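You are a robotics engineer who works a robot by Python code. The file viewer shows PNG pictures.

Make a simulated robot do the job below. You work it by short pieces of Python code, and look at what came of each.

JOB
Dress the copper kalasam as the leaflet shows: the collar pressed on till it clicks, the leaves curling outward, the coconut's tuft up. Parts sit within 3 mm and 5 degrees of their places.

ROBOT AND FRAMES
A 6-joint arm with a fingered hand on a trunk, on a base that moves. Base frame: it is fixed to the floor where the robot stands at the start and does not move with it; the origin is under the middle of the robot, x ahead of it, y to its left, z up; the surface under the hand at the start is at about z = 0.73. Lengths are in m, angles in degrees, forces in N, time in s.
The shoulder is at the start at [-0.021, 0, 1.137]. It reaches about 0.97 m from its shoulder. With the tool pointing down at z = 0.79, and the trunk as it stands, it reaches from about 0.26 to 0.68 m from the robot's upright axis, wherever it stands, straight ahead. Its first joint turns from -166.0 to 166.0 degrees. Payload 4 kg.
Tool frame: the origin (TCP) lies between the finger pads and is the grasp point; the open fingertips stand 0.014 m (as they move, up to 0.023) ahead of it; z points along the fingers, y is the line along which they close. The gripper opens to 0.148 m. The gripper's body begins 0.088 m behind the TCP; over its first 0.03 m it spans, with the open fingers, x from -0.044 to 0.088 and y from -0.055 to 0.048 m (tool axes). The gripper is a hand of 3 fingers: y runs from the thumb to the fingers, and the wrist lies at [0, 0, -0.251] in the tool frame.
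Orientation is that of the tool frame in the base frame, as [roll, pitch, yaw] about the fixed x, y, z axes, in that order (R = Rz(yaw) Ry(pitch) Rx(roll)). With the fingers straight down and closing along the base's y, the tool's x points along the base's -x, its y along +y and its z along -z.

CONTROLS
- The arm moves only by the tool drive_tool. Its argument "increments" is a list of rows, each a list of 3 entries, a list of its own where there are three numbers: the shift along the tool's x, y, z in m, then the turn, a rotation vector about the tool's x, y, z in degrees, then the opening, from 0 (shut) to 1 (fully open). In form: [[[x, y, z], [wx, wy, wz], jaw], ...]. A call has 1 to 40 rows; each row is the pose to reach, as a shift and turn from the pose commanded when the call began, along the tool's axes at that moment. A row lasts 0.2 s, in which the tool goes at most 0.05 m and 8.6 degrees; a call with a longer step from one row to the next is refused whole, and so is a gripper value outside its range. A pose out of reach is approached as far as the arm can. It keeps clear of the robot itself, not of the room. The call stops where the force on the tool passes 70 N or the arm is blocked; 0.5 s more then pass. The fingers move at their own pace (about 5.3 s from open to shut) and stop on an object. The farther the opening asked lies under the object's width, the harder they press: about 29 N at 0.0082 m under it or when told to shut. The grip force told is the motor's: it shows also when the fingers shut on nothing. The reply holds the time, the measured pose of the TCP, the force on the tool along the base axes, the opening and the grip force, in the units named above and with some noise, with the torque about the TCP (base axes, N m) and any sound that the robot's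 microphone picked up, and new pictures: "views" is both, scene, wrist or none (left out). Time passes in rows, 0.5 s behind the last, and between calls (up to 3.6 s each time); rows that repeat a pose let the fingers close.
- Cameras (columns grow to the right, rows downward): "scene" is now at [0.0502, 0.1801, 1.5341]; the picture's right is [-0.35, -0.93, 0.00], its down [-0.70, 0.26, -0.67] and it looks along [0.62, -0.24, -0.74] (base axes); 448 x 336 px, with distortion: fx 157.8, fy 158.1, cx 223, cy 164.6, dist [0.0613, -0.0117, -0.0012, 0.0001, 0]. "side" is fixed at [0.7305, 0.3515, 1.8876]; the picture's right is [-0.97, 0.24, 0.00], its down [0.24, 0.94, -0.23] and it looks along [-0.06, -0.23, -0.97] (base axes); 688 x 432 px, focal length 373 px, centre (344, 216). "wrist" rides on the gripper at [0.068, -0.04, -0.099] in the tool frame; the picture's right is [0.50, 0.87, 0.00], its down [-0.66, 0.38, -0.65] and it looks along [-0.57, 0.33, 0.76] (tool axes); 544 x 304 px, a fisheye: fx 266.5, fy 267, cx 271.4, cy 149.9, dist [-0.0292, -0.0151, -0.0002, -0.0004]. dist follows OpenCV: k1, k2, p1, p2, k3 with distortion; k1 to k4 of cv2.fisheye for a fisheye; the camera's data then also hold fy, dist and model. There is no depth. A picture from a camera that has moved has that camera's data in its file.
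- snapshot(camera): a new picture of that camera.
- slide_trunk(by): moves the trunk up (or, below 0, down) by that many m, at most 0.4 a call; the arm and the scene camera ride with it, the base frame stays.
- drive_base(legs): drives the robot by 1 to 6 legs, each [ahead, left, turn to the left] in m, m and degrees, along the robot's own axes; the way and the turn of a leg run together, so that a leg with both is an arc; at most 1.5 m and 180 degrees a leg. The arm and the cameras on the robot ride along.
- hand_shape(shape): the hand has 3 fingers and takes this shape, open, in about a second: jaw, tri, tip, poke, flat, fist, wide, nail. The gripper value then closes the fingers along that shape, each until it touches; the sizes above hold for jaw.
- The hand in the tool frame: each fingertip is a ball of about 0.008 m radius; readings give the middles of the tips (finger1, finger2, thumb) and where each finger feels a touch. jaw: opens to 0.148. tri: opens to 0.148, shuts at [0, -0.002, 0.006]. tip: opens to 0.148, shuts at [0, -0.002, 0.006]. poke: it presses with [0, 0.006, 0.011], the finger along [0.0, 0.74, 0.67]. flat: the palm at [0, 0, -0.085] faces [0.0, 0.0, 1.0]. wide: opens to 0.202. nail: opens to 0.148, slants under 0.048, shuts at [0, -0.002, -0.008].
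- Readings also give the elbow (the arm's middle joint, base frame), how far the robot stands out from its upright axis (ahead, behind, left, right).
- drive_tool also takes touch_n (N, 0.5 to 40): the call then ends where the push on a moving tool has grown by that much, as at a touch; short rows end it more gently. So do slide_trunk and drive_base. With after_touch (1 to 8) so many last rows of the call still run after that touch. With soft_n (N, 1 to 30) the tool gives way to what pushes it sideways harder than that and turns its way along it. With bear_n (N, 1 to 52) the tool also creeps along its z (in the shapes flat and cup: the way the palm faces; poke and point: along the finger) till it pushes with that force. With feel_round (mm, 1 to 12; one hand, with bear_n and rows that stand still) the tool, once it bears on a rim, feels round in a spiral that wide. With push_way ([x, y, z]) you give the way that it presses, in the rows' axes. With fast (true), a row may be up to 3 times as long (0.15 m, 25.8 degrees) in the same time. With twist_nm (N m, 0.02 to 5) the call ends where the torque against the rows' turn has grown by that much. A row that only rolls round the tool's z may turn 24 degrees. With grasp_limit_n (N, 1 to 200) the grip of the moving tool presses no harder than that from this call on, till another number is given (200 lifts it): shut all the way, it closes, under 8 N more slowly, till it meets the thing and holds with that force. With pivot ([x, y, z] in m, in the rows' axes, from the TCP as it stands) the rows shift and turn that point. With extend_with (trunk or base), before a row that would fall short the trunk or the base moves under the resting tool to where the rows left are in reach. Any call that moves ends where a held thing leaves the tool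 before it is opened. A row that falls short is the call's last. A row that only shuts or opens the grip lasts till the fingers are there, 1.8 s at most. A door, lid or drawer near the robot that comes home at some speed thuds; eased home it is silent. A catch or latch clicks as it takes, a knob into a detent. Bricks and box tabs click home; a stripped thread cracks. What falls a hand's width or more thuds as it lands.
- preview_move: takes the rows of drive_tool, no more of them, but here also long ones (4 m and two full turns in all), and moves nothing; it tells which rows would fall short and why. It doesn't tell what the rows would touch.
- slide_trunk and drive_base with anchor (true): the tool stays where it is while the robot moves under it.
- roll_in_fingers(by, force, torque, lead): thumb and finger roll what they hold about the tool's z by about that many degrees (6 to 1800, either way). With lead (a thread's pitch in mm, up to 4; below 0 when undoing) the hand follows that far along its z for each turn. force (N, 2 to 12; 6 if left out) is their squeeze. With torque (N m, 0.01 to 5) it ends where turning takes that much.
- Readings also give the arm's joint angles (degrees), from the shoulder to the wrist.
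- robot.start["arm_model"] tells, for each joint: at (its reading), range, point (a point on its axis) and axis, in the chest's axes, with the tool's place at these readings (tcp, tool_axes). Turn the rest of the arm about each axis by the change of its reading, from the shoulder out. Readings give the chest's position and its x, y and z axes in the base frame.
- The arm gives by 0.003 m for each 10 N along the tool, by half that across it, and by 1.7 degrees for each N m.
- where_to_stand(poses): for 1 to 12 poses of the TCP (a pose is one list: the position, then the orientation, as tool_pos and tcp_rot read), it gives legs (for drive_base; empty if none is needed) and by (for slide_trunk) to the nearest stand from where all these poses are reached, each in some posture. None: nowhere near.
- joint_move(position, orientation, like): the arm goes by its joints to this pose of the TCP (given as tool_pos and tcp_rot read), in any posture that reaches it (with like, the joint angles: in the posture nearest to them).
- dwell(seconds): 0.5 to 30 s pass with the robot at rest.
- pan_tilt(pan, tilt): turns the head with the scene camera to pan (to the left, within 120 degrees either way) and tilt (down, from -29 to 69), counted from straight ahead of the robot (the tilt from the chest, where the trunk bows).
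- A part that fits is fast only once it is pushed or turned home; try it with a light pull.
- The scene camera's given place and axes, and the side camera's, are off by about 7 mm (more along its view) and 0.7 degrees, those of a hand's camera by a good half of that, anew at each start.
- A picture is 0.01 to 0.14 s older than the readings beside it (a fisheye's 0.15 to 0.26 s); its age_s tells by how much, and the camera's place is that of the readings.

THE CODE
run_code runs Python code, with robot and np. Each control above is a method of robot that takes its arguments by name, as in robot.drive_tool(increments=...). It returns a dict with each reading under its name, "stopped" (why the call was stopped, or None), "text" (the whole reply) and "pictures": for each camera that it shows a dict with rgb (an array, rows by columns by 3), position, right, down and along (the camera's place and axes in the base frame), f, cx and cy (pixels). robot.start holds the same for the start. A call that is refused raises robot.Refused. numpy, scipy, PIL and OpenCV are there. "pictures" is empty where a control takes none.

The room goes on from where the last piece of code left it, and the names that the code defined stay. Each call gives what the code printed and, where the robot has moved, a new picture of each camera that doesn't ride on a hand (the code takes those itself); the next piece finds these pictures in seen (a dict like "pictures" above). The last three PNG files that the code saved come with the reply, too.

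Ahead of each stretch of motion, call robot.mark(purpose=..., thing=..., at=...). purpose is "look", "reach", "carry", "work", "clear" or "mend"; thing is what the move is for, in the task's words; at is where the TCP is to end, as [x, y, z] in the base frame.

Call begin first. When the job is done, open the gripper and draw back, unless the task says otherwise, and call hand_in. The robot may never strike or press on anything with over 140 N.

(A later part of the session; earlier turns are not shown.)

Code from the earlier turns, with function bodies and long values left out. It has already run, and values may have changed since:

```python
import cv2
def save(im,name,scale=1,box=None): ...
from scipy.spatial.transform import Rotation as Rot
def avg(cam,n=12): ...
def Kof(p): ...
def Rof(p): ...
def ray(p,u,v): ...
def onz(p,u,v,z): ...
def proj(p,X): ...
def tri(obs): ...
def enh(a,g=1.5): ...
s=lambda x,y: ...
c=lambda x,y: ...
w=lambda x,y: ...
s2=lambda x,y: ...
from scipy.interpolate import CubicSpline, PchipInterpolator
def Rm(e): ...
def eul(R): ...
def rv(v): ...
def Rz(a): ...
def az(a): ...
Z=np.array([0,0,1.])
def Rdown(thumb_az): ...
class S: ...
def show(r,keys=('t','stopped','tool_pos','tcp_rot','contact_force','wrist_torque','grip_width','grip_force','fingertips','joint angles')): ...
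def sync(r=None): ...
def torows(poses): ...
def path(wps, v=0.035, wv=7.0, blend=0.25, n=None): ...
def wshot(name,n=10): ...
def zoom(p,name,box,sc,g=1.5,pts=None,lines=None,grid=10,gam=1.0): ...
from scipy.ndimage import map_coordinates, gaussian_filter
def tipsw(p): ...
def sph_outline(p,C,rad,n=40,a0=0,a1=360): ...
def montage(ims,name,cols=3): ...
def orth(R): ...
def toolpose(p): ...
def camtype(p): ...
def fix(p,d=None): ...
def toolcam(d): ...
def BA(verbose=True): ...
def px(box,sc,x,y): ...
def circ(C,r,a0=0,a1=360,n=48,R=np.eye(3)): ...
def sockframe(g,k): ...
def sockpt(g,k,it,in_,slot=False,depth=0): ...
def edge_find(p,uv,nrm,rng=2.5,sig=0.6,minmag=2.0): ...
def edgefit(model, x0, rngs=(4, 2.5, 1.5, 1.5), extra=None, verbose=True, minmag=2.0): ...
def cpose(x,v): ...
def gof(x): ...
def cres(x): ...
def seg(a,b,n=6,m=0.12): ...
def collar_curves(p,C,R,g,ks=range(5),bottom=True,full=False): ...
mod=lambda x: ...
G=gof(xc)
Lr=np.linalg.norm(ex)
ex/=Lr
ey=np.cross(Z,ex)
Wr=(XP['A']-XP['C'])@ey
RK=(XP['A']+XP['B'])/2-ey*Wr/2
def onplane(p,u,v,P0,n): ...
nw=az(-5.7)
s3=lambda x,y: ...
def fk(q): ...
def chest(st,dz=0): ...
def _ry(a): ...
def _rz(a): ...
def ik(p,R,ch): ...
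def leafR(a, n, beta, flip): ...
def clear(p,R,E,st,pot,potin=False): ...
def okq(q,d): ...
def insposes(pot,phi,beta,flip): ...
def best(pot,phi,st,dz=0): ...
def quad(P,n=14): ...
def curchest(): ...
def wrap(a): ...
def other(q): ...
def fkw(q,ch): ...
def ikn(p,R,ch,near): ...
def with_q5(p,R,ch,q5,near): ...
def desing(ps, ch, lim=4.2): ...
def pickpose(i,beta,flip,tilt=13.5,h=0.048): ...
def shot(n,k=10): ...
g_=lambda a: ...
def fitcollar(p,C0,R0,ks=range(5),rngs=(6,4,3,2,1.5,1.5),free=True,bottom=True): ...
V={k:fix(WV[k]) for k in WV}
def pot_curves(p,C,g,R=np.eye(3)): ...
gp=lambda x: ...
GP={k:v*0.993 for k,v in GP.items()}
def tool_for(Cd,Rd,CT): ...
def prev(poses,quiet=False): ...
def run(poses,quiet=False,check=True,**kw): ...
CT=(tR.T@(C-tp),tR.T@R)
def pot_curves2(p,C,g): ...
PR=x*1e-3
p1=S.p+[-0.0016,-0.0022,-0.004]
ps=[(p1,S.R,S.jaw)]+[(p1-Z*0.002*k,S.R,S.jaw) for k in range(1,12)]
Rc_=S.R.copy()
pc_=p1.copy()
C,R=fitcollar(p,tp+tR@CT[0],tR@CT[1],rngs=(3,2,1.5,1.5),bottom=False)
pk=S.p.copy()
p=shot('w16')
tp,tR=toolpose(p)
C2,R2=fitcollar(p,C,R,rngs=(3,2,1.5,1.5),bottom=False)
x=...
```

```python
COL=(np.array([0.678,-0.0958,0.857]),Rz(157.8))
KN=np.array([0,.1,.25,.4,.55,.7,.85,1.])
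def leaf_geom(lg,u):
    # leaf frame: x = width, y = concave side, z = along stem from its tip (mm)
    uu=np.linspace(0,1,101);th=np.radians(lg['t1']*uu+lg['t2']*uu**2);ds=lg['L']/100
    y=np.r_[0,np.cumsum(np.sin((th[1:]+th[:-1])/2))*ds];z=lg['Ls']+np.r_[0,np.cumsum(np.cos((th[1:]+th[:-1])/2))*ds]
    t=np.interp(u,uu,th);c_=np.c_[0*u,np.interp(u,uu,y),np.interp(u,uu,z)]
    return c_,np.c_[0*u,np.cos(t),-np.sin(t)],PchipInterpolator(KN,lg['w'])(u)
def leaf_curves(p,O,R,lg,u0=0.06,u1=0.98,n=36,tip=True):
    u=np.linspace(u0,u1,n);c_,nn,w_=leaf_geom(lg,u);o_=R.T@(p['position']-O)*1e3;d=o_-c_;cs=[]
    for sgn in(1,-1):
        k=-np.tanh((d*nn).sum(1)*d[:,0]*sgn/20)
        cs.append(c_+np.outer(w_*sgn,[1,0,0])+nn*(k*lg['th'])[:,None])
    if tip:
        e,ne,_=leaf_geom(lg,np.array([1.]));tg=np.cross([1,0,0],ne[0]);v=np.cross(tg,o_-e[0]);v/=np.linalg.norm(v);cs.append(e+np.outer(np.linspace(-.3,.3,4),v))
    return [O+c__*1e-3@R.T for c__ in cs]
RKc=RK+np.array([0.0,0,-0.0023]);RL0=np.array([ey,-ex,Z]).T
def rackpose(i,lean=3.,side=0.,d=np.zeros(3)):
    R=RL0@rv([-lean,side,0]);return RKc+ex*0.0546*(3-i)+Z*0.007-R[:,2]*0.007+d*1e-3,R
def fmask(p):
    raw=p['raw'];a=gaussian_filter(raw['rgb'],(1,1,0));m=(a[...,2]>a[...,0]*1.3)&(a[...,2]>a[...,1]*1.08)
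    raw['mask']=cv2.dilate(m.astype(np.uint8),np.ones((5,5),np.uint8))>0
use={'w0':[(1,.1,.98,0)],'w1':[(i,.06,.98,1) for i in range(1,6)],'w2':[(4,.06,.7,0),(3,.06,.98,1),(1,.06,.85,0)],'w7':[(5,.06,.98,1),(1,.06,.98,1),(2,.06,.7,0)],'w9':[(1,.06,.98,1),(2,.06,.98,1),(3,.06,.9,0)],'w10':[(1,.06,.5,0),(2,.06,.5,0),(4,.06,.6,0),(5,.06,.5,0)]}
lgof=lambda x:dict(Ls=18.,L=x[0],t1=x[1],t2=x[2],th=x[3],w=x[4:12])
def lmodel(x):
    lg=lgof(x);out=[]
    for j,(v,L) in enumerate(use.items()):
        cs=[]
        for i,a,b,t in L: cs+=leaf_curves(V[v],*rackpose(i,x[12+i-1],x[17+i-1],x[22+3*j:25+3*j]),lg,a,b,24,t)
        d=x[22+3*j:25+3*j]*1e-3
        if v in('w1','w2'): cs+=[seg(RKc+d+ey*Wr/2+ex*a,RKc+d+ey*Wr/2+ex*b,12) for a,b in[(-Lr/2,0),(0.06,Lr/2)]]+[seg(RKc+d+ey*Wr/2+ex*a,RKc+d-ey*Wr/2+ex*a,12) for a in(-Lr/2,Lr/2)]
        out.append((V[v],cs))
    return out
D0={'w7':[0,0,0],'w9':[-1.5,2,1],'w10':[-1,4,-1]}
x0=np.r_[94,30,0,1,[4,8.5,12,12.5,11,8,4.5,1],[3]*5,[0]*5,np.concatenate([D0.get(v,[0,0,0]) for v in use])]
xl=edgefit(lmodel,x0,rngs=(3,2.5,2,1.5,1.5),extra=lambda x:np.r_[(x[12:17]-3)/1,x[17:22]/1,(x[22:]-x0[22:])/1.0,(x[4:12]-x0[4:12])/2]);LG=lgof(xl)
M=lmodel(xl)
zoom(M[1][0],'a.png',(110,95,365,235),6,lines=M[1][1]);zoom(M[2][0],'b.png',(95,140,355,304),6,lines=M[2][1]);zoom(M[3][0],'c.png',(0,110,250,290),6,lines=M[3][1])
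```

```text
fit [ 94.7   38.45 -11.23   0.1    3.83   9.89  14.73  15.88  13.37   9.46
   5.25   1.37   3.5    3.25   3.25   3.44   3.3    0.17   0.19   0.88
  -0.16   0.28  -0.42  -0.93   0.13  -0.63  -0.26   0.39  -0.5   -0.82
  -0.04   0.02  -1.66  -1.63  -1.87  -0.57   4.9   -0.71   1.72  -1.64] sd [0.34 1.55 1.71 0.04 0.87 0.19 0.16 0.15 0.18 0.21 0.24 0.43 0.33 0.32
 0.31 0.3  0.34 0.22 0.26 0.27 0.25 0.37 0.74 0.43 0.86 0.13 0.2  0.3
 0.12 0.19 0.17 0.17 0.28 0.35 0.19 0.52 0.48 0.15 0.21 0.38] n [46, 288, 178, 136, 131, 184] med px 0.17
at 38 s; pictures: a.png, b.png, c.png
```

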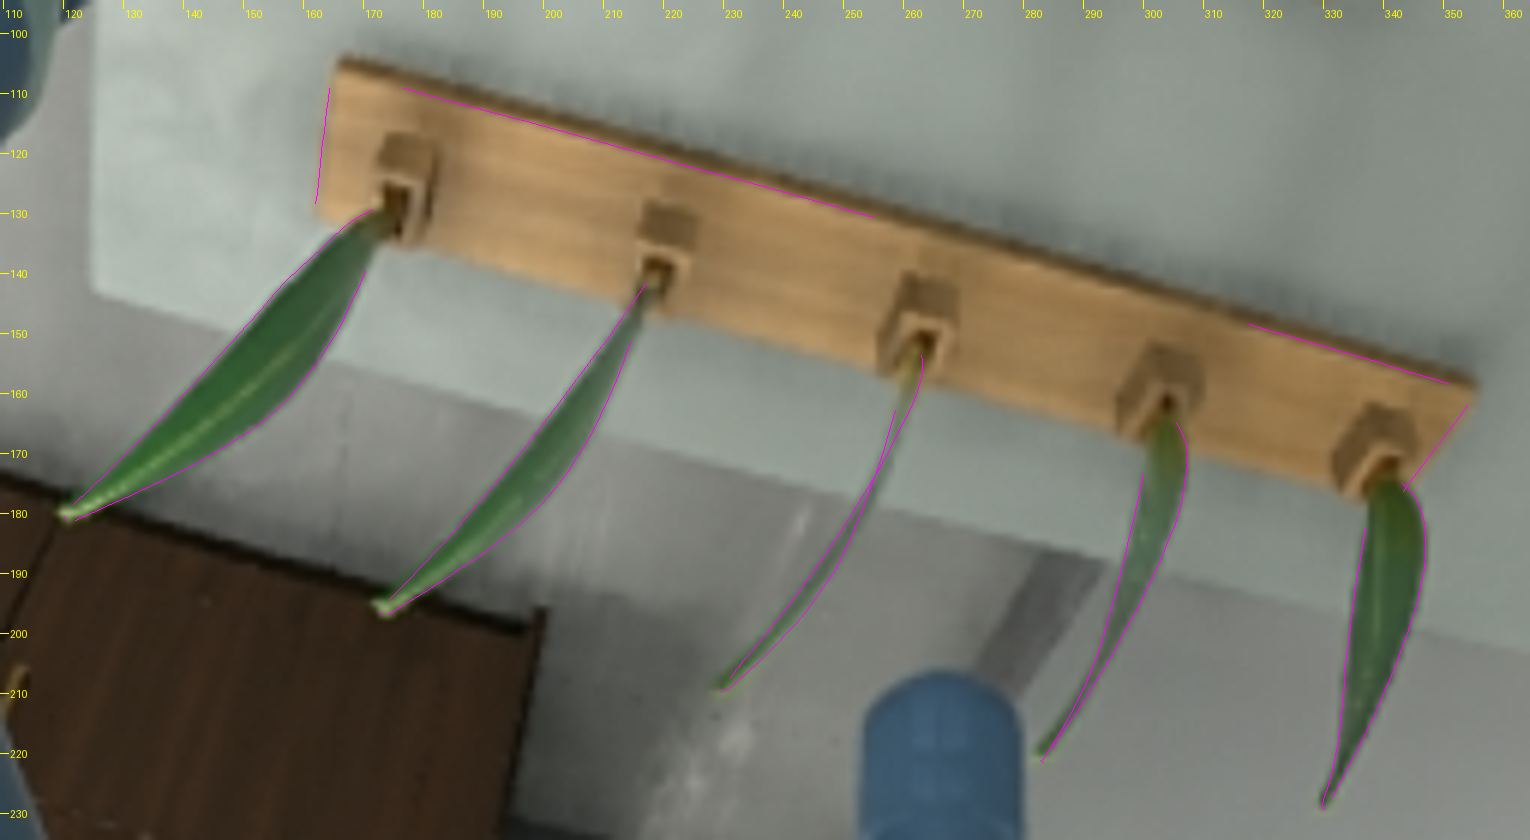

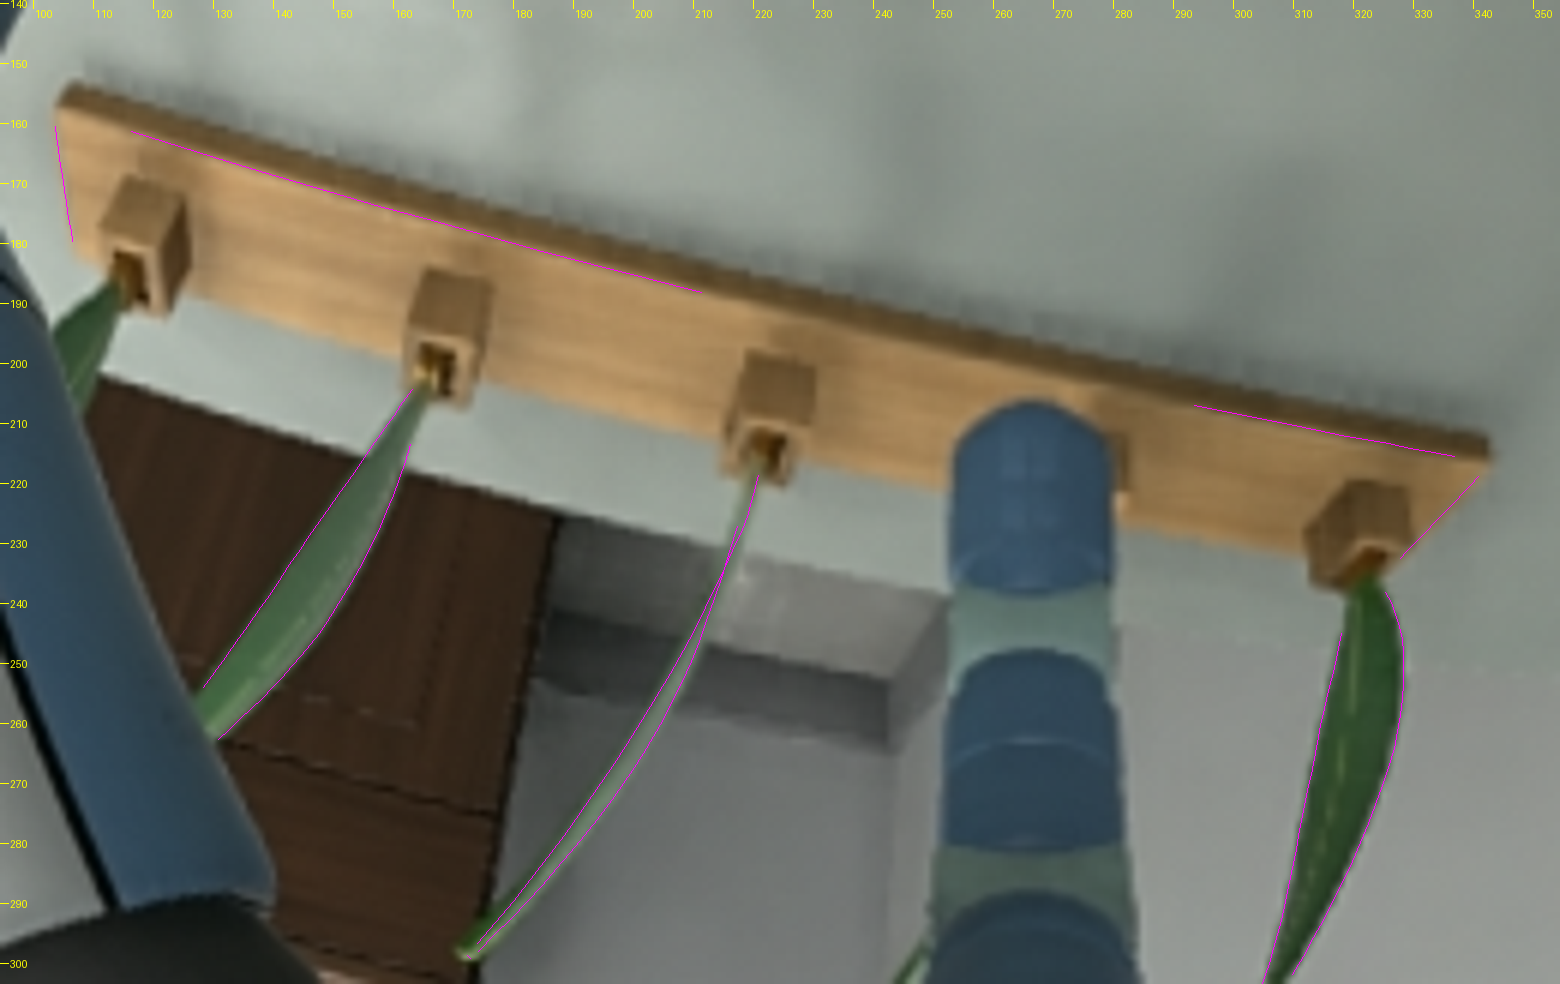

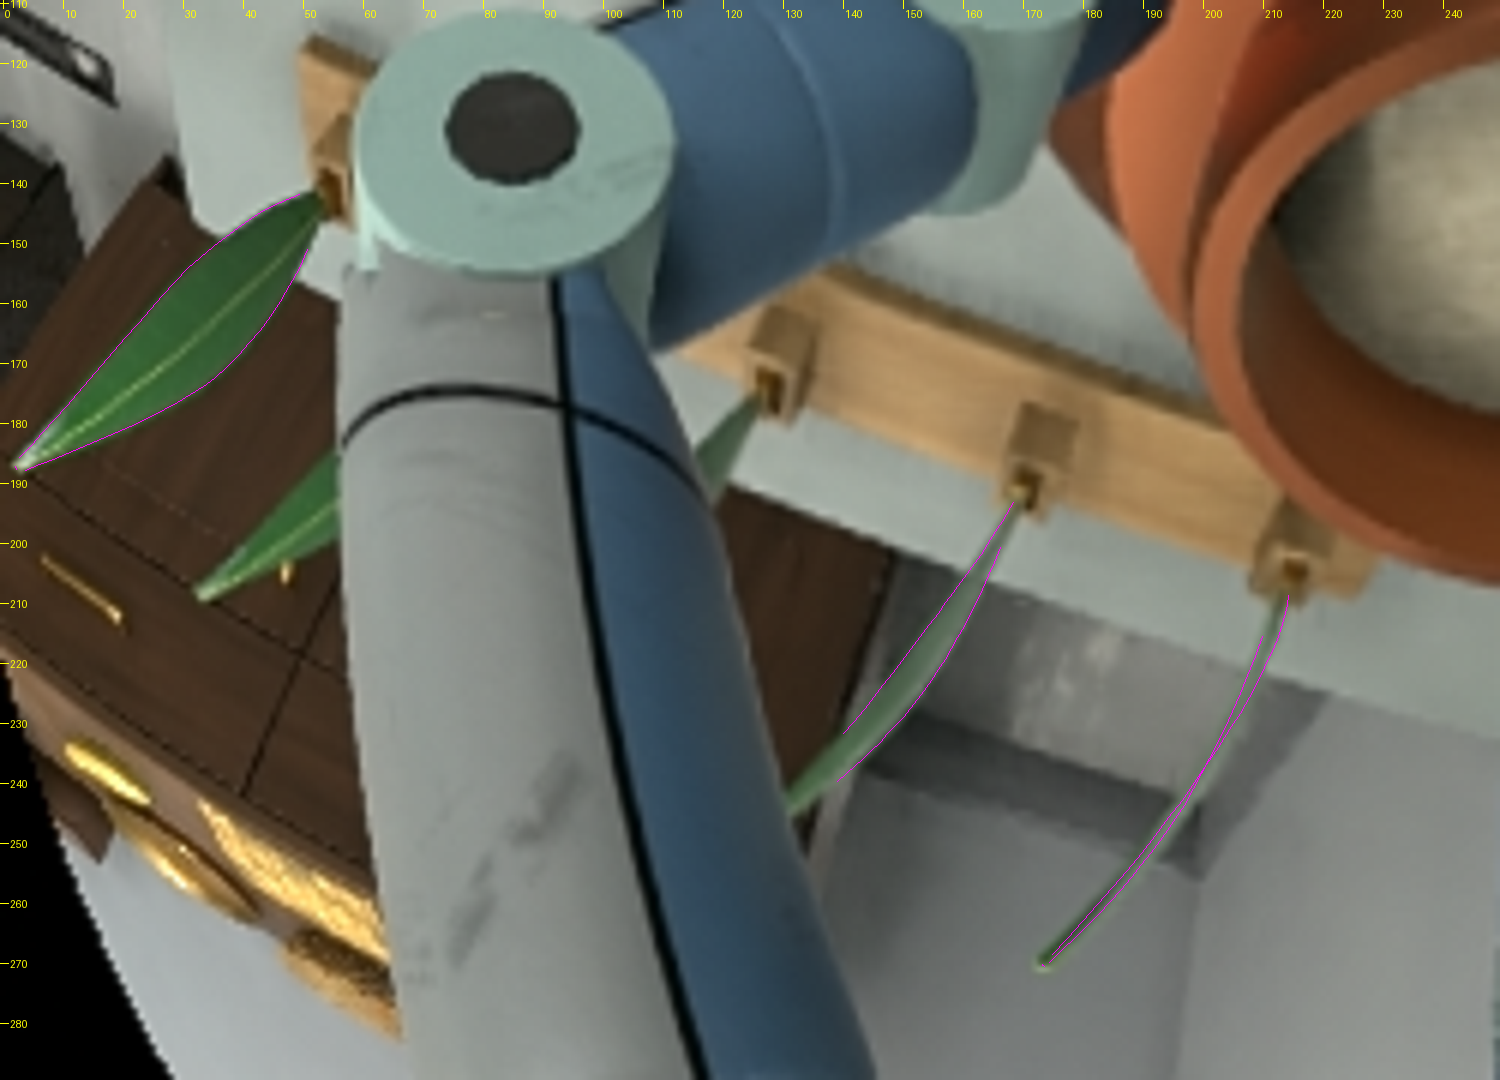

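```python
UG=0.22
def leaf_in_tool(beta,flip,ug=UG):
    c_,nn,_=leaf_geom(LG,np.array([ug]));n=nn[0];a=np.cross([1,0,0],n);Rt=leafR(a,n,beta,flip)
    pt=c_[0]*1e-3-Rt@np.array([0,-0.0025,0.006])
    return -Rt.T@pt,Rt.T
def sockpose(k,col=None,depth=0.0):
    C,R=col or COL;m,a,t,n=sockframe(G,k);return C+R@(m-a*depth),R@np.array([np.cross(n,a),n,a]).T
def leafpts(O,R):
    u=np.linspace(0,1,14);c_,nn,w_=leaf_geom(LG,u)
    P_=np.vstack([c_,c_+np.outer(w_,[1,0,0]),c_-np.outer(w_,[1,0,0]),[[0,0,0],[0,0,9]]]);return O+P_*1e-3@R.T
INRACK={1,2,3,4,5};SEATED=set();COCO=np.array([.694,.102]);COCO_ON=False
def handspheres(jaw):
    r=0.008+0.074*jaw;rk=np.interp(r,[.008,.039,.061,.082],[.028,.051,.067,.082]);rm=np.interp(r,[.008,.039,.061,.082],[.05,.062,.068,.071]);zm=np.interp(r,[.008,.039,.061],[-.038,-.049,-.052])
    ch=np.array([[r,.006,.008],[rk,-.016,.0105],[rm,zm,.013],[.036,-.1,.013]]);t=np.linspace(0,3,13);ch=np.array([np.interp(t,range(4),ch[:,i]) for i in range(3)]).T
    out=[[*(az(a)[:2]*c_[0]),c_[1],c_[2]] for a in(-90,30,150) for c_ in ch]
    return np.array(out+[[0,0,-.125,.05],[0,0,-.175,.04],[0,0,-.251,.06],[.074,-.043,-.108,.024],[.05,-.03,-.125,.02]])
def obstacles(skip=()):
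    O={}
    C=COL[0];O['pot']=np.array([[C[0],C[1],.787,.067],[C[0],C[1],.835,.04]]+[[*sockpose(k,depth=0.006)[0],.009] for k in range(5)]+[[*(C+.03*az(a)),.007] for a in range(0,360,20)])
    for i in INRACK: P_=leafpts(*rackpose(i,3.3));O['L%d'%i]=np.c_[P_,np.full(len(P_),.0015)]
    for k in SEATED: P_=leafpts(*sockpose(k,depth=0.015));O['S%d'%k]=np.c_[P_,np.full(len(P_),.0015)]
    O['leaflet']=np.array([[0.644+.1*t-.155*u,0.174+t,0.998-.25*u,.004] for t in np.linspace(0,.4,21) for u in np.linspace(0,1,15)])
    O['coco']=np.array([[*COCO,.785,.04],[*COCO,.83,.014],[*COCO,.848,.011]]) if not COCO_ON else np.array([[C[0],C[1],.895,.04],[C[0],C[1],.94,.014],[C[0],C[1],.958,.011]])
    O['posts']=np.array([[x,y,z,.016] for x,y in[(.473,0),(.581,-.011),(.487,.13),(.595,.12)] for z in(.77,.797)])
    st=S.r['robot x, y, heading'];O['body']=np.array([[st[0]-.06,st[1],.80,.18],[st[0]-.02,st[1],1.13,.1],[st[0]-.03,st[1],1.0,.09]])
    return {k:v for k,v in O.items() if k not in skip}
def audit(ps,held=None,skip=(),verbose=False,q0=None):
    ch=curchest();q=np.array(S.r['joint angles']) if q0 is None else q0;O=obstacles(skip);best={};Q=[q]
    for j,(p,R,jaw) in enumerate(ps):
        qq,d,E=ik(p,R,ch)
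        if qq is None: print('row',j,'unreachable',d);continue
        q=min([qq,other(qq)],key=lambda u:np.abs(u-q)[4:].max());Q.append(q)
        H=handspheres(jaw);C=H[:,:3]@R.T+p;r=H[:,3];Wp=p-.251*R[:,2]
        sets={'hand':(C,r),'arm':(np.array([Wp+(E-Wp)*t for t in(.25,.5,.75,1)]),np.array([.05,.055,.06,.07]))}
        if held is not None: P_=leafpts(p+R@held[0],R@held[1]);sets['held']=(P_,np.full(len(P_),.0015))
        for sn,(C,r) in sets.items():
            D={k:(np.linalg.norm(C[:,None]-o[:,:3],axis=2)-o[:,3]-r[:,None]).min() for k,o in O.items() if not(sn=='arm' and k=='body')}
            D['wall']=(1.01-C@nw-r).min();D['table']=(C[:,2]-r-.732).min()
            for k,v in D.items():
                if v<best.get((sn,k),(9,))[0]: best[sn,k]=(v,j)
        if verbose: print(j,p.round(3),q.round(0),round(d,3))
    Q=np.array(Q);print('rows',len(ps),'max step',np.abs(np.diff(Q,axis=0)).max(0).round(0),'min',Q.min(0).round(0),'max',Q.max(0).round(0),'end',q.round(0))
    print('close:',[(a,b,round(v*1e3),j) for (a,b),(v,j) in sorted(best.items(),key=lambda t:t[1][0]) if v<0.04])
    return q
def graspose(i,beta,flip,d=np.zeros(3)): return tool_for(*rackpose(i,3.3,0,d),leaf_in_tool(beta,flip))
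S.p=pk+Z*0.001;S.R=Rc_
pg,Rg=graspose(1,0,-1);print(pg,eul(Rg))
# approach direction: along the chord of the curling blade
tipd=(leafpts(*rackpose(1,3.3))[13]-pg);print(Rg.T@tipd)
ps=path([(S.p+Z*0.05,None,0.66),([0.66,-0.19,0.93],Rdown(76),0.45),(pg+tipd*1.35,Rg,0.26)],wv=8);audit(ps,verbose=True);prev(ps)
```

```text
[ 0.6796 -0.2795  0.7835] [-168.7838    0.      -95.5189]
[-0.      0.0113 -0.0662]
0 [ 0.665 -0.095  0.878] [  7.  29.   0. 117.  -0.  25.  15.] 0.443
1 [ 0.664 -0.097  0.903] [  8.  26.   0. 117.  -0.  28.  17.] 0.443
2 [ 0.664 -0.104  0.913] [  9.  25.   0. 116.   0.  30.  22.] 0.445
3 [ 0.664 -0.113  0.915] [ 10.  25.   0. 116.   0.  31.  28.] 0.447
4 [ 0.663 -0.122  0.916] [ 11.  25.   0. 115.   1.  31.  34.] 0.45
5 [ 0.663 -0.131  0.918] [ 12.  25.   0. 115.   1.  32.  40.] 0.452
6 [ 0.662 -0.14   0.92 ] [ 13.  25.   0. 114.   1.  33.  46.] 0.455
7 [ 0.662 -0.148  0.922] [ 14.  25.   0. 114.   2.  34.  52.] 0.458
8 [ 0.662 -0.157  0.923] [ 16.  25.   0. 113.   2.  34.  59.] 0.461
9 [ 0.661 -0.166  0.925] [ 17.  25.   0. 113.   3.  35.  65.] 0.464
10 [ 0.661 -0.175  0.927] [ 18.  26.   0. 112.   3.  36.  71.] 0.467
11 [ 0.66  -0.184  0.929] [ 19.  26.   0. 111.   4.  36.  77.] 0.47
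12 [ 0.66  -0.193  0.927] [ 20.  26.   0. 111.   5.  36.  82.] 0.471
13 [ 0.658 -0.201  0.922] [ 22.  27.   0. 111.   7.  35.  87.] 0.47
14 [ 0.657 -0.209  0.916] [ 23.  27.   0. 112.   9.  33.  91.] 0.468
15 [ 0.656 -0.217  0.911] [ 25.  28.   0. 112.  11.  32.  96.] 0.466
16 [ 0.655 -0.225  0.905] [ 26.  28.   0. 113.  13.  30. 100.] 0.464
17 [ 0.654 -0.233  0.899] [ 27.  29.   0. 113.  15.  28. 104.] 0.462
18 [ 0.653 -0.241  0.893] [ 28.  30.   0. 113.  17.  26. 109.] 0.459
19 [ 0.651 -0.249  0.888] [ 29.  30.   0. 114.  20.  25. 113.] 0.457
20 [ 0.65  -0.257  0.882] [ 30.  31.   0. 114.  22.  23. 117.] 0.456
21 [ 0.649 -0.265  0.876] [ 31.  32.   0. 115.  25.  21. 121.] 0.454
22 [ 0.648 -0.273  0.871] [ 32.  33.   0. 115.  27.  19. 126.] 0.452
23 [ 0.647 -0.276  0.868] [ 32.  33.   0. 115.  28.  18. 127.] 0.452
rows 24 max step [1. 3. 0. 1. 3. 3. 6.] min [  7.  25.   0. 111.  -0.  18.  15.] max [ 32.  33.   0. 117.  28.  36. 127.] end [ 32.  33.   0. 115.  28.  18. 127.]
close: [('hand', 'pot', -1, 0), ('hand', 'L1', 19, 23), ('hand', 'L2', 32, 23)]
every row is in reach
at 38 s; pictures: scene, side
```

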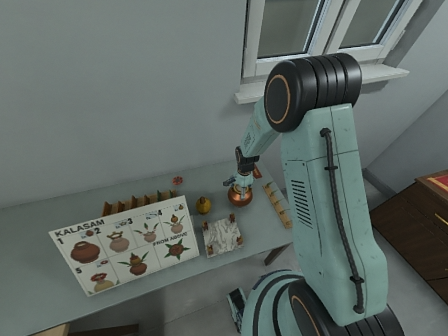

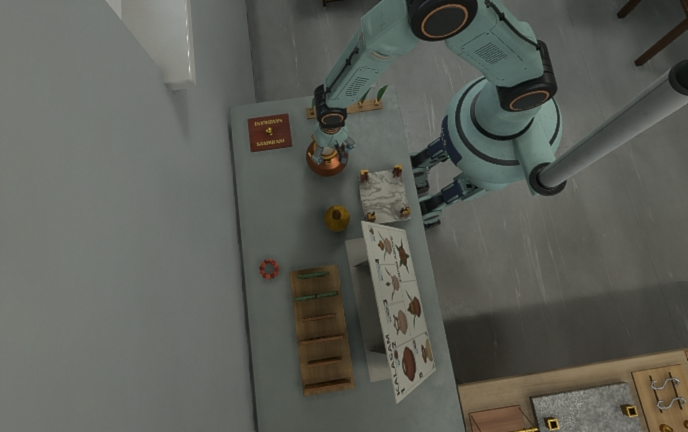

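```python
robot.mark(purpose='clear',thing='collar',at=list(map(float,S.p+Z*0.035)))
run([(S.p,S.R,0.66),(S.p+Z*0.012,S.R,0.66),(S.p+Z*0.035,S.R,0.66)],quiet=True)
p=shot('w17');C,R=fitcollar(p,*COL,bottom=False);print(C,eul(R))
robot.mark(purpose='reach',thing='leaf',at=list(map(float,pg)))
ps=path([([0.66,-0.19,0.92],Rdown(76),0.42),(pg+tipd*1.3,Rg,0.22)],wv=8);audit(ps)
run(ps)
p=shot('w18')
zoom(p,'a.png',(0,0,544,304),3,grid=20,lines=sum([leaf_curves(p,*rackpose(i,3.3),LG) for i in range(1,6)],[]))
zoom(V['w17'],'b.png',(150,0,420,220),4,grid=20,g=2,gam=.8,lines=collar_curves(V['w17'],C,R,G,full=True,bottom=False))
```

```text
meas-cmd mm [-2.   1.9 -1.6] rot [0.04 0.14 0.2 ]
w17 tool [ 0.6632 -0.0928  0.8943] [177.7994   0.3418  67.4279] -cmd [-1.4  2.  -1.7] [0.09 0.11 0.13]
Traceback (most recent call last):
  File "code41", line 4, in <module>
    p=shot('w17');C,R=fitcollar(p,*COL,bottom=False);print(C,eul(R))
                      ~~~~~~~~~^^^^^^^^^^^^^^^^^^^^^
  File "code30", line 9, in fitcollar
    x=edgefit(lambda x:[(p,collar_curves(p,*f(x),G,ks=ks,bottom=bottom))],[*(np.array(C0)*1e3),0,0,0],rngs=rngs,extra=lambda x:x[3:5]/(2 if free else .02))
  File "code13", line 39, in edgefit
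    o=least_squares(res,x,loss='cauchy',diff_step=None,x_scale=1.0); x=o.x
  File "code13", line 36, in res
    r=[(((u-E)*N).sum(1))[ok]/0.4 for u,(E,N,ok) in zip(allp(x),data)]
          ~^~
ValueError: operands could not be broadcast together with shapes (279,2) (275,2)
at 39 s; pictures: scene, side
```

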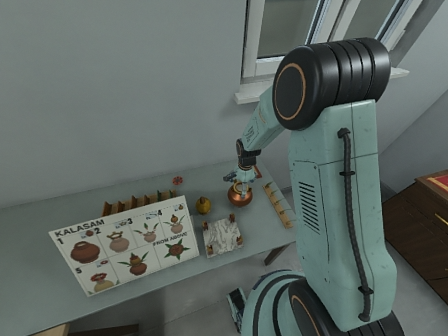

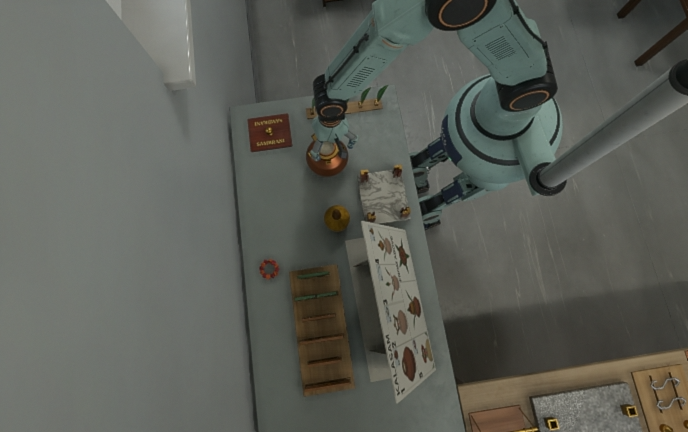

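```python
def top_local(o_,g,ks=range(5),full=False):
    ca=np.degrees(np.arctan2(o_[1],o_[0]));m_=1e-3;zr=Z*g.get('zr',4.4)*m_
    cs=[circ([0,0,0],g['Ro']*m_,ca-125,ca+125,70),circ([0,0,0],g['Ri']*m_,ca-80,ca+80,36),circ(zr,GP['ri']*m_,ca-60,ca+60,30)]
    for k in ks:
        m,a,t,n=sockframe(G,k); P0=lambda i,j: sockpt(G,k,i,j); P_=lambda i,j,d=0: sockpt(g,k,i,j,depth=d)
        vis=lambda nn,pt:(o_-pt)@nn>0
        top=vis(a,m); ft={i:vis(i*t,P0(i,0)) for i in(1,-1)}; fn={j:vis(j*n,P0(0,j)) for j in (1,-1)}
        for i in (1,-1):
            if top!=ft[i] or (full and top): cs.append(seg(P_(i,1),P_(i,-1),5,0 if full else .2))
            if top!=fn[i] or (full and top): cs.append(seg(P_(1,i),P_(-1,i),9,0 if full else .12))
            for j in (1,-1):
                if ft[i]!=fn[j]: cs.append(seg(P_(i,j),P_(i,j,16),9,0 if full else .12))
    return cs
def top_curves(p,C,R,g=None,ref=None,**kw):
    C0,R0=ref or (C,R);return [C+c_@R.T for c_ in top_local(R0.T@(p['position']-C0),g or G,**kw)]
def coarse(p,cs,rng=10):
    a=gaussian_filter(p['rgb'],(1,1,0))@np.array([[.3,.59,.11],[.5,-.42,-.08],[-.17,-.33,.5]]).T
    gx=np.gradient(a,axis=1);gy=np.gradient(a,axis=0)
    U=[proj(p,c_) for c_ in cs];Tn=np.vstack([np.gradient(u,axis=0) for u in U]);U=np.vstack(U);N=np.c_[-Tn[:,1],Tn[:,0]];N/=np.linalg.norm(N,axis=1)[:,None]+1e-12
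    best=(-1,0,0)
    for du in range(-rng,rng+1):
        for dv in range(-rng,rng+1):
            u=np.clip((U[:,0]+du).round().astype(int),0,a.shape[1]-1);v=np.clip((U[:,1]+dv).round().astype(int),0,a.shape[0]-1)
            sc_=np.minimum(np.linalg.norm(gx[v,u]*N[:,:1]+gy[v,u]*N[:,1:],axis=1),8).mean()
            if sc_>best[0]: best=(sc_,du,dv)
    X=np.vstack(cs).mean(0);u,v=proj(p,X)[0];return ray(p,u+best[1],v+best[2])*np.linalg.norm(X-p['position'])+p['position']-X
def fittop(p,C0,R0,ks=range(5),tiltsd=0.5):
    C0=C0+coarse(p,top_curves(p,C0,R0,ks=ks),14)
    f=lambda x:(x[:3]*1e-3,rv(x[3:6])@R0)
    x=edgefit(lambda x:[(p,top_curves(p,*f(x),ref=(C0,R0),ks=ks))],[*(np.array(C0)*1e3),0,0,0],rngs=(3,2,1.5,1.5),extra=lambda x:x[3:5]/tiltsd)
    return f(x)
p=V['w17'];fmask(p);C,R=fittop(p,*COL);print(C,eul(R))
zoom(p,'b.png',(150,0,420,220),4,grid=20,g=2,gam=.8,lines=top_curves(p,C,R,full=True))
robot.mark(purpose='reach',thing='leaf',at=list(map(float,pg)))
ps=path([([0.66,-0.19,0.92],Rdown(76),0.42),(pg+tipd*1.3,Rg,0.22)],wv=8);audit(ps)
run(ps)
p=shot('w18')
zoom(p,'a.png',(0,0,544,304),3,grid=20,lines=sum([leaf_curves(p,*rackpose(i,3.3),LG) for i in range(1,6)],[]))
```

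```text
fit [677.16 -95.92 858.27  -0.04   0.85   0.08] sd [0.03 0.06 0.11 0.13 0.13 0.07] n [262] med px 0.18
[ 0.6772 -0.0959  0.8583] [  0.3618  -0.7716 157.8729]
rows 22 max step [1. 1. 0. 1. 3. 2. 6.] min [  7.  27.   0. 111.  -0.  18.  15.] max [ 32.  33.   0. 117.  29.  35. 127.] end [ 32.  33.   0. 115.  29.  18. 127.]
close: [('hand', 'L1', 16, 21), ('hand', 'pot', 18, 1), ('hand', 'L2', 31, 21)]
t: 44.2
tool_pos: [0.6487, -0.2738, 0.8626]
tcp_rot: [-169.1, 0.0, -95.6]
contact_force: [-0.5, -0.8, -0.5]
wrist_torque: [-0.02, 0.04, -0.01]
grip_width: 0.0314
grip_force: 0.0
shape: jaw
fingertips: [[0.0216, 0.0127, 0.0066], [-0.0212, 0.0122, 0.0059], [0.0002, -0.0245, 0.0056]]
joint angles: [31.7, 33.3, 0.0, 114.8, 28.3, 18.1, 127.9]
elbow: [0.4509, -0.1549, 1.4022]
joints allow a turn about the tool's z of: [40.0, -300.0]
trunk travel left (down, up): [-0.285, 0.032]
robot x, y, heading: [0.239, -0.0289, -0.1]
stands out: [0.47, 0.27, 0.355, 0.337]
chest position: [0.1872, -0.031, 1.1417]
chest axes: [[0.9928, -0.0042, -0.1199], [0.0042, 1.0, 0.0], [0.1199, -0.0005, 0.9928]]
head pan, tilt: [-20.8, 48.1]
meas-cmd mm [ 0.1  2.7 -2.5] rot [ 0.03  0.31 -0.08]
w18 tool [ 0.6494 -0.2736  0.8638] [-169.11      0.2474  -95.5436] -cmd [ 0.8  2.9 -1.2] [ 0.28  0.3  -0.02]
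at 44 s; pictures: scene, side, b.png, a.png
```

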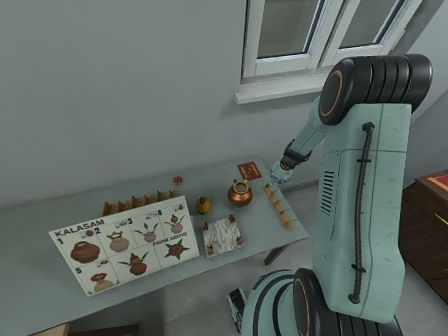

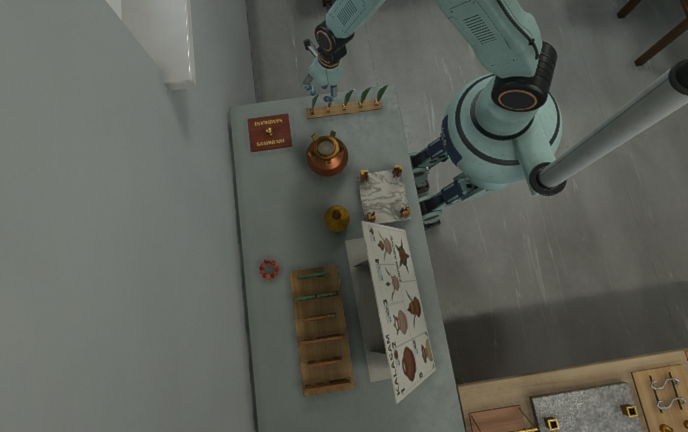

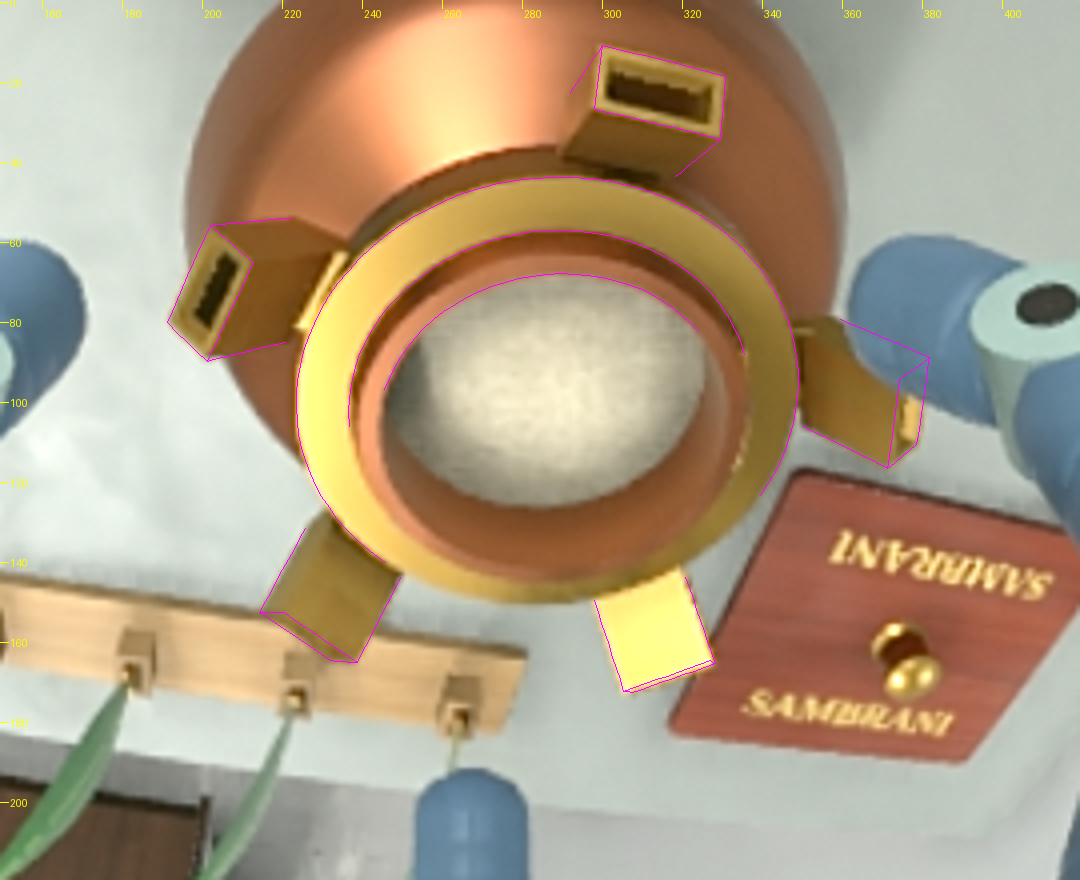

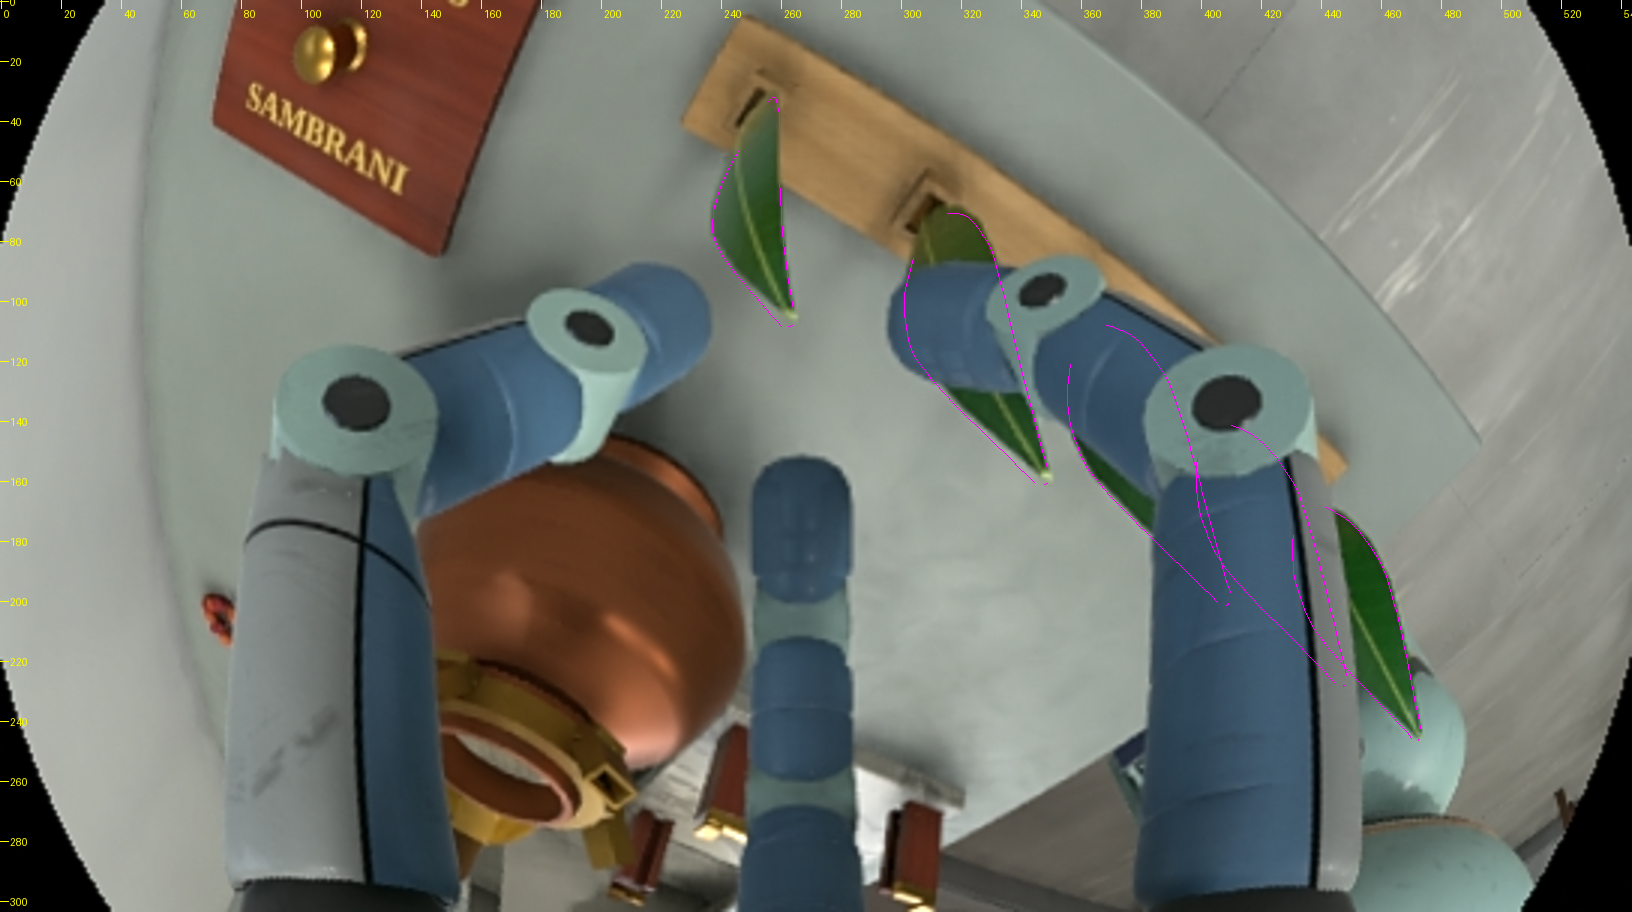

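```python
def resync(p): S.p,S.R=toolpose(p)
resync(p)
ps=path([(pg+tipd*0.5+ex*0.004,Rg,0.2),(pg,Rg,0.17)],v=0.022);audit(ps);run(ps)
p=shot('w19');fmask(p)
def fitleaf(p,O,R,u0=.04,u1=.98,rotsd=(1,1,1),possd=(3,3,3),rngs=(5,3,2,1.5),stem=False):
    c0=O+R@[0,.002,.04]
    def f(x): Rn=R@rv(x[3:6]);return c0+R@x[:3]*1e-3-Rn@[0,.002,.04],Rn
    x=edgefit(lambda x:[(p,leaf_curves(p,*f(x),LG,u0,u1,60,tip=False)+(stem_curves(p,*f(x),ref=(O,R)) if stem else []))],np.zeros(6),rngs=rngs,extra=lambda x:np.r_[x[:3]/possd,x[3:]/rotsd]);return f(x)
O,R=fitleaf(p,*rackpose(1,3.3));tp,tR=toolpose(p);pg2,Rg2=tool_for(O,R,leaf_in_tool(0,-1));print('correction in tool',tR.T@(pg2-tp)*1e3,np.degrees(Rot.from_matrix(tR.T@Rg2).as_rotvec()))
zoom(p,'a.png',(0,0,544,304),3,grid=20,lines=leaf_curves(p,O,R,LG))
```

```text
rows 6 max step [0. 3. 0. 2. 2. 1. 2.] min [ 30.  33.   0. 106.  28.  14. 122.] max [ 32.  46.   0. 115.  36.  18. 128.] end [ 30.  46.   0. 106.  36.  14. 122.]
close: [('hand', 'L1', 4, 5), ('hand', 'L2', 24, 5), ('hand', 'table', 36, 5)]
t: 45.9
tool_pos: [0.6777, -0.28, 0.7856]
tcp_rot: [-168.9, -0.5, -95.4]
contact_force: [-0.2, -0.2, -0.2]
wrist_torque: [0.01, 0.0, 0.0]
grip_width: 0.0252
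grip_force: 0.1
shape: jaw
fingertips: [[0.0167, 0.0084, 0.0059], [-0.0152, 0.0102, 0.0052], [0.0, -0.0202, 0.0055]]
joint angles: [29.7, 45.8, 0.0, 106.8, 34.7, 13.2, 122.7]
elbow: [0.4959, -0.1791, 1.3379]
joints allow a turn about the tool's z of: [50.0, -290.0]
trunk travel left (down, up): [-0.285, 0.032]
robot x, y, heading: [0.2391, -0.0289, -0.1]
stands out: [0.497, 0.269, 0.356, 0.342]
chest position: [0.1872, -0.0309, 1.1417]
chest axes: [[0.9928, -0.0042, -0.1199], [0.0042, 1.0, 0.0], [0.1199, -0.0005, 0.9928]]
head pan, tilt: [-20.8, 48.1]
meas-cmd mm [-1.9 -0.5  2.1] rot [-0.49  0.16  0.12]
w19 tool [ 0.6792 -0.2801  0.7853] [-168.8566   -0.3816  -95.4886] -cmd [-0.3 -0.6  1.8] [-0.37  0.11  0.03]
fit [-2.88 -1.54  0.95 -0.1   0.06  0.63] sd [0.34 0.12 0.61 0.38 0.48 0.3 ] n [95] med px 0.25
correction in tool [ 2.2442 -1.5358  1.0972] [ 0.1702 -0.3995 -0.5265]
at 46 s; pictures: scene, side, a.png
```

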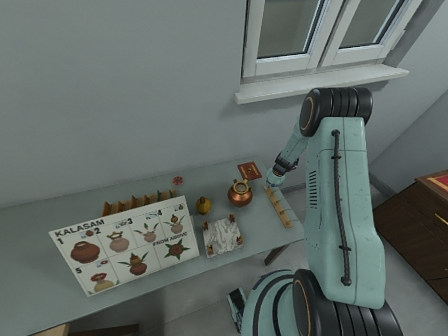

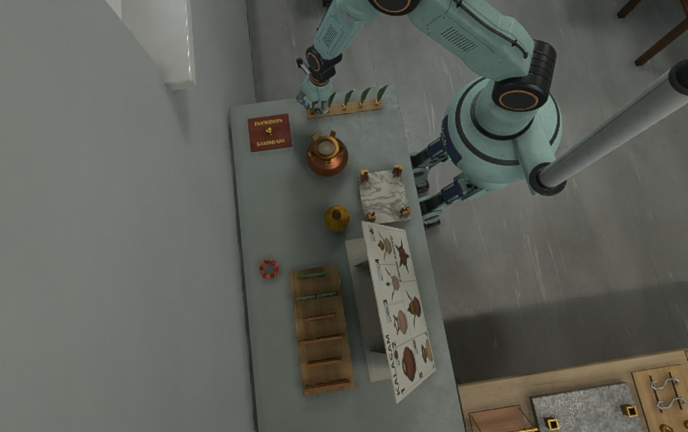

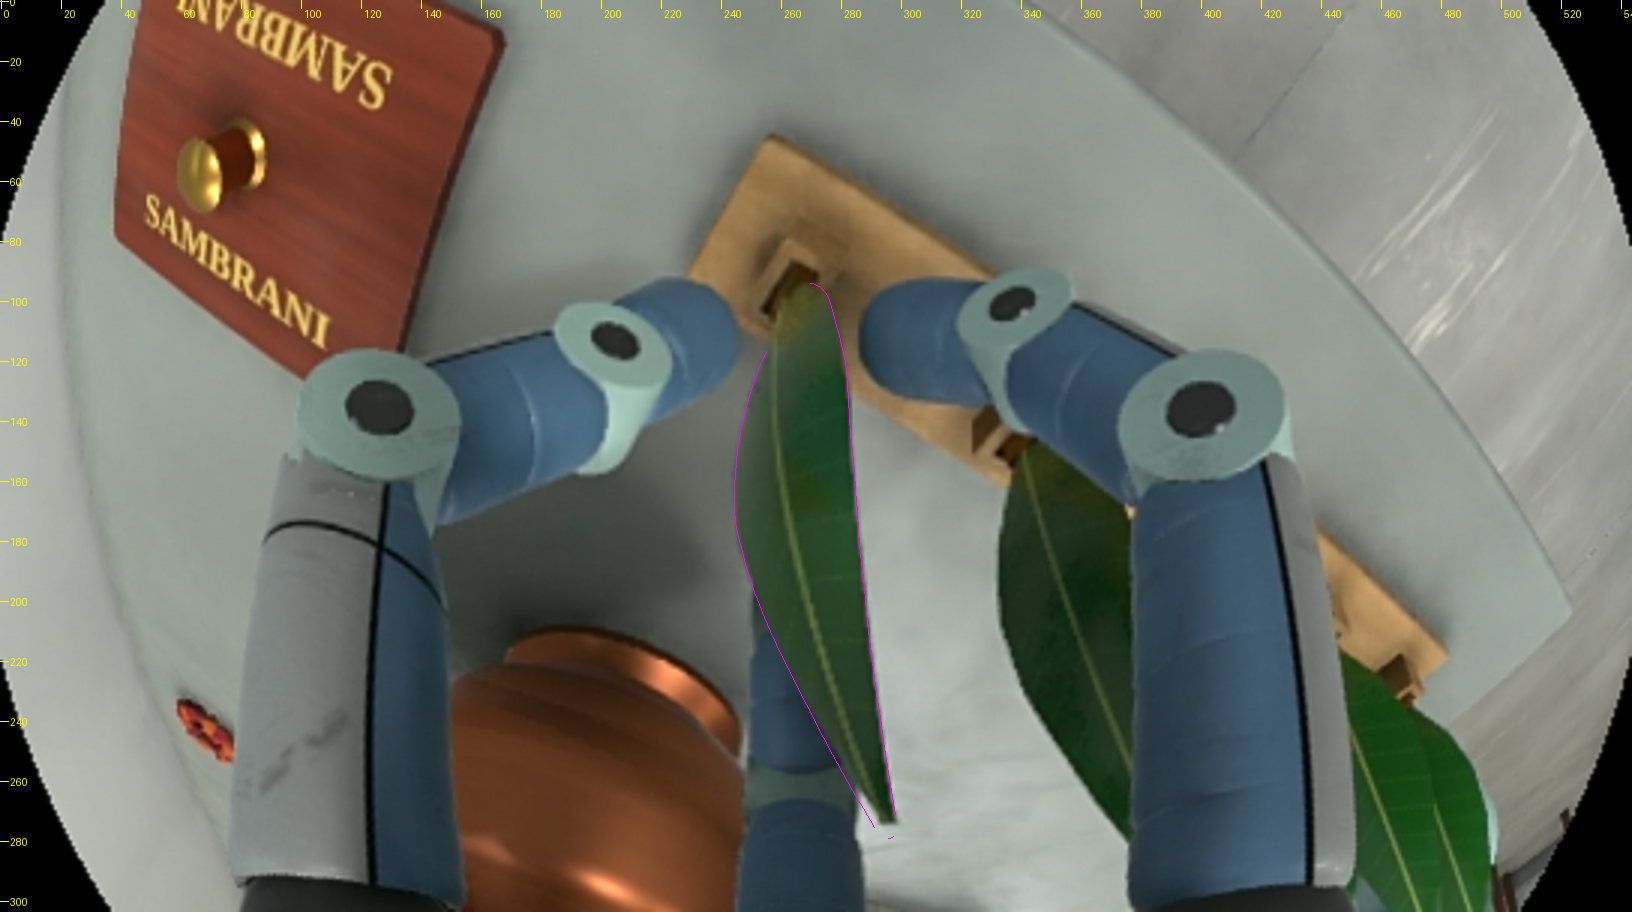

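```python
def rack_curves(d,yaw=0):
    c0=RKc+np.array(d)*1e-3;e1=Rz(yaw)@ex;e2=Rz(yaw)@ey
    Pq=[c0+e1*a*Lr/2+e2*b*Wr/2 for a,b in[(1,1),(1,-1),(-1,-1),(-1,1)]]
    return [seg(Pq[0],Pq[1],20,.05),seg(Pq[1],Pq[2],80,.01),seg(Pq[2],Pq[3],20,.05),seg(Pq[3],Pq[0],80,.01)]
def holder_curves(d):
    out=[]
    for i in range(1,6):
        c0=RKc+np.array(d)*1e-3+ex*0.0546*(3-i)+Z*0.0142
        out.append(np.array([c0+ex*a*.0055+ey*b*.009 for a,b in[(1,1),(1,-1),(-1,-1),(-1,1),(1,1)]]))
    return out
def woodmask(p):
    raw=p['raw'];a=gaussian_filter(raw['rgb'],(.7,.7,0));m=(a[...,0]>a[...,2]*1.45)&(a[...,0]>a[...,1]*1.1)
    grey=(np.abs(a[...,0]/a[...,1]-.95)<.06)&(np.abs(a[...,2]/a[...,1]-.95)<.06)
    k=np.ones((11,11),np.uint8);raw['mask']=~((cv2.dilate(m.astype(np.uint8),k)>0)&(cv2.dilate(cv2.erode(grey.astype(np.uint8),np.ones((3,3),np.uint8)),k)>0))
def fitrack(p,d0=(0,0,0)):
    woodmask(p);x=edgefit(lambda x:[(p,rack_curves(x[:3],x[3]))],[*d0,0],rngs=(4,2.5,1.5,1.5),extra=lambda x:[x[3]/.3]);fmask(p);return x[:3]
for v in('w18','w19'): d=fitrack(V[v])
zoom(p,'a.png',(210,30,400,290),5,grid=20,g=2.5,gam=.8,lines=leaf_curves(p,*rackpose(1,3.3,0,d),LG)+rack_curves(d)+holder_curves(d))
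zoom(p,'b.png',(210,30,400,290),5,grid=20,g=2.5,gam=.8)
```

```text
fit [ 1.55 -0.85  0.13 -0.2 ] sd [0.11 0.09 0.35 0.05] n [107] med px 0.19
fit [ 2.13 -1.75 -0.59 -0.01] sd [0.07 0.1  0.24 0.03] n [87] med px 0.11
at 46 s; pictures: a.png, b.png
```

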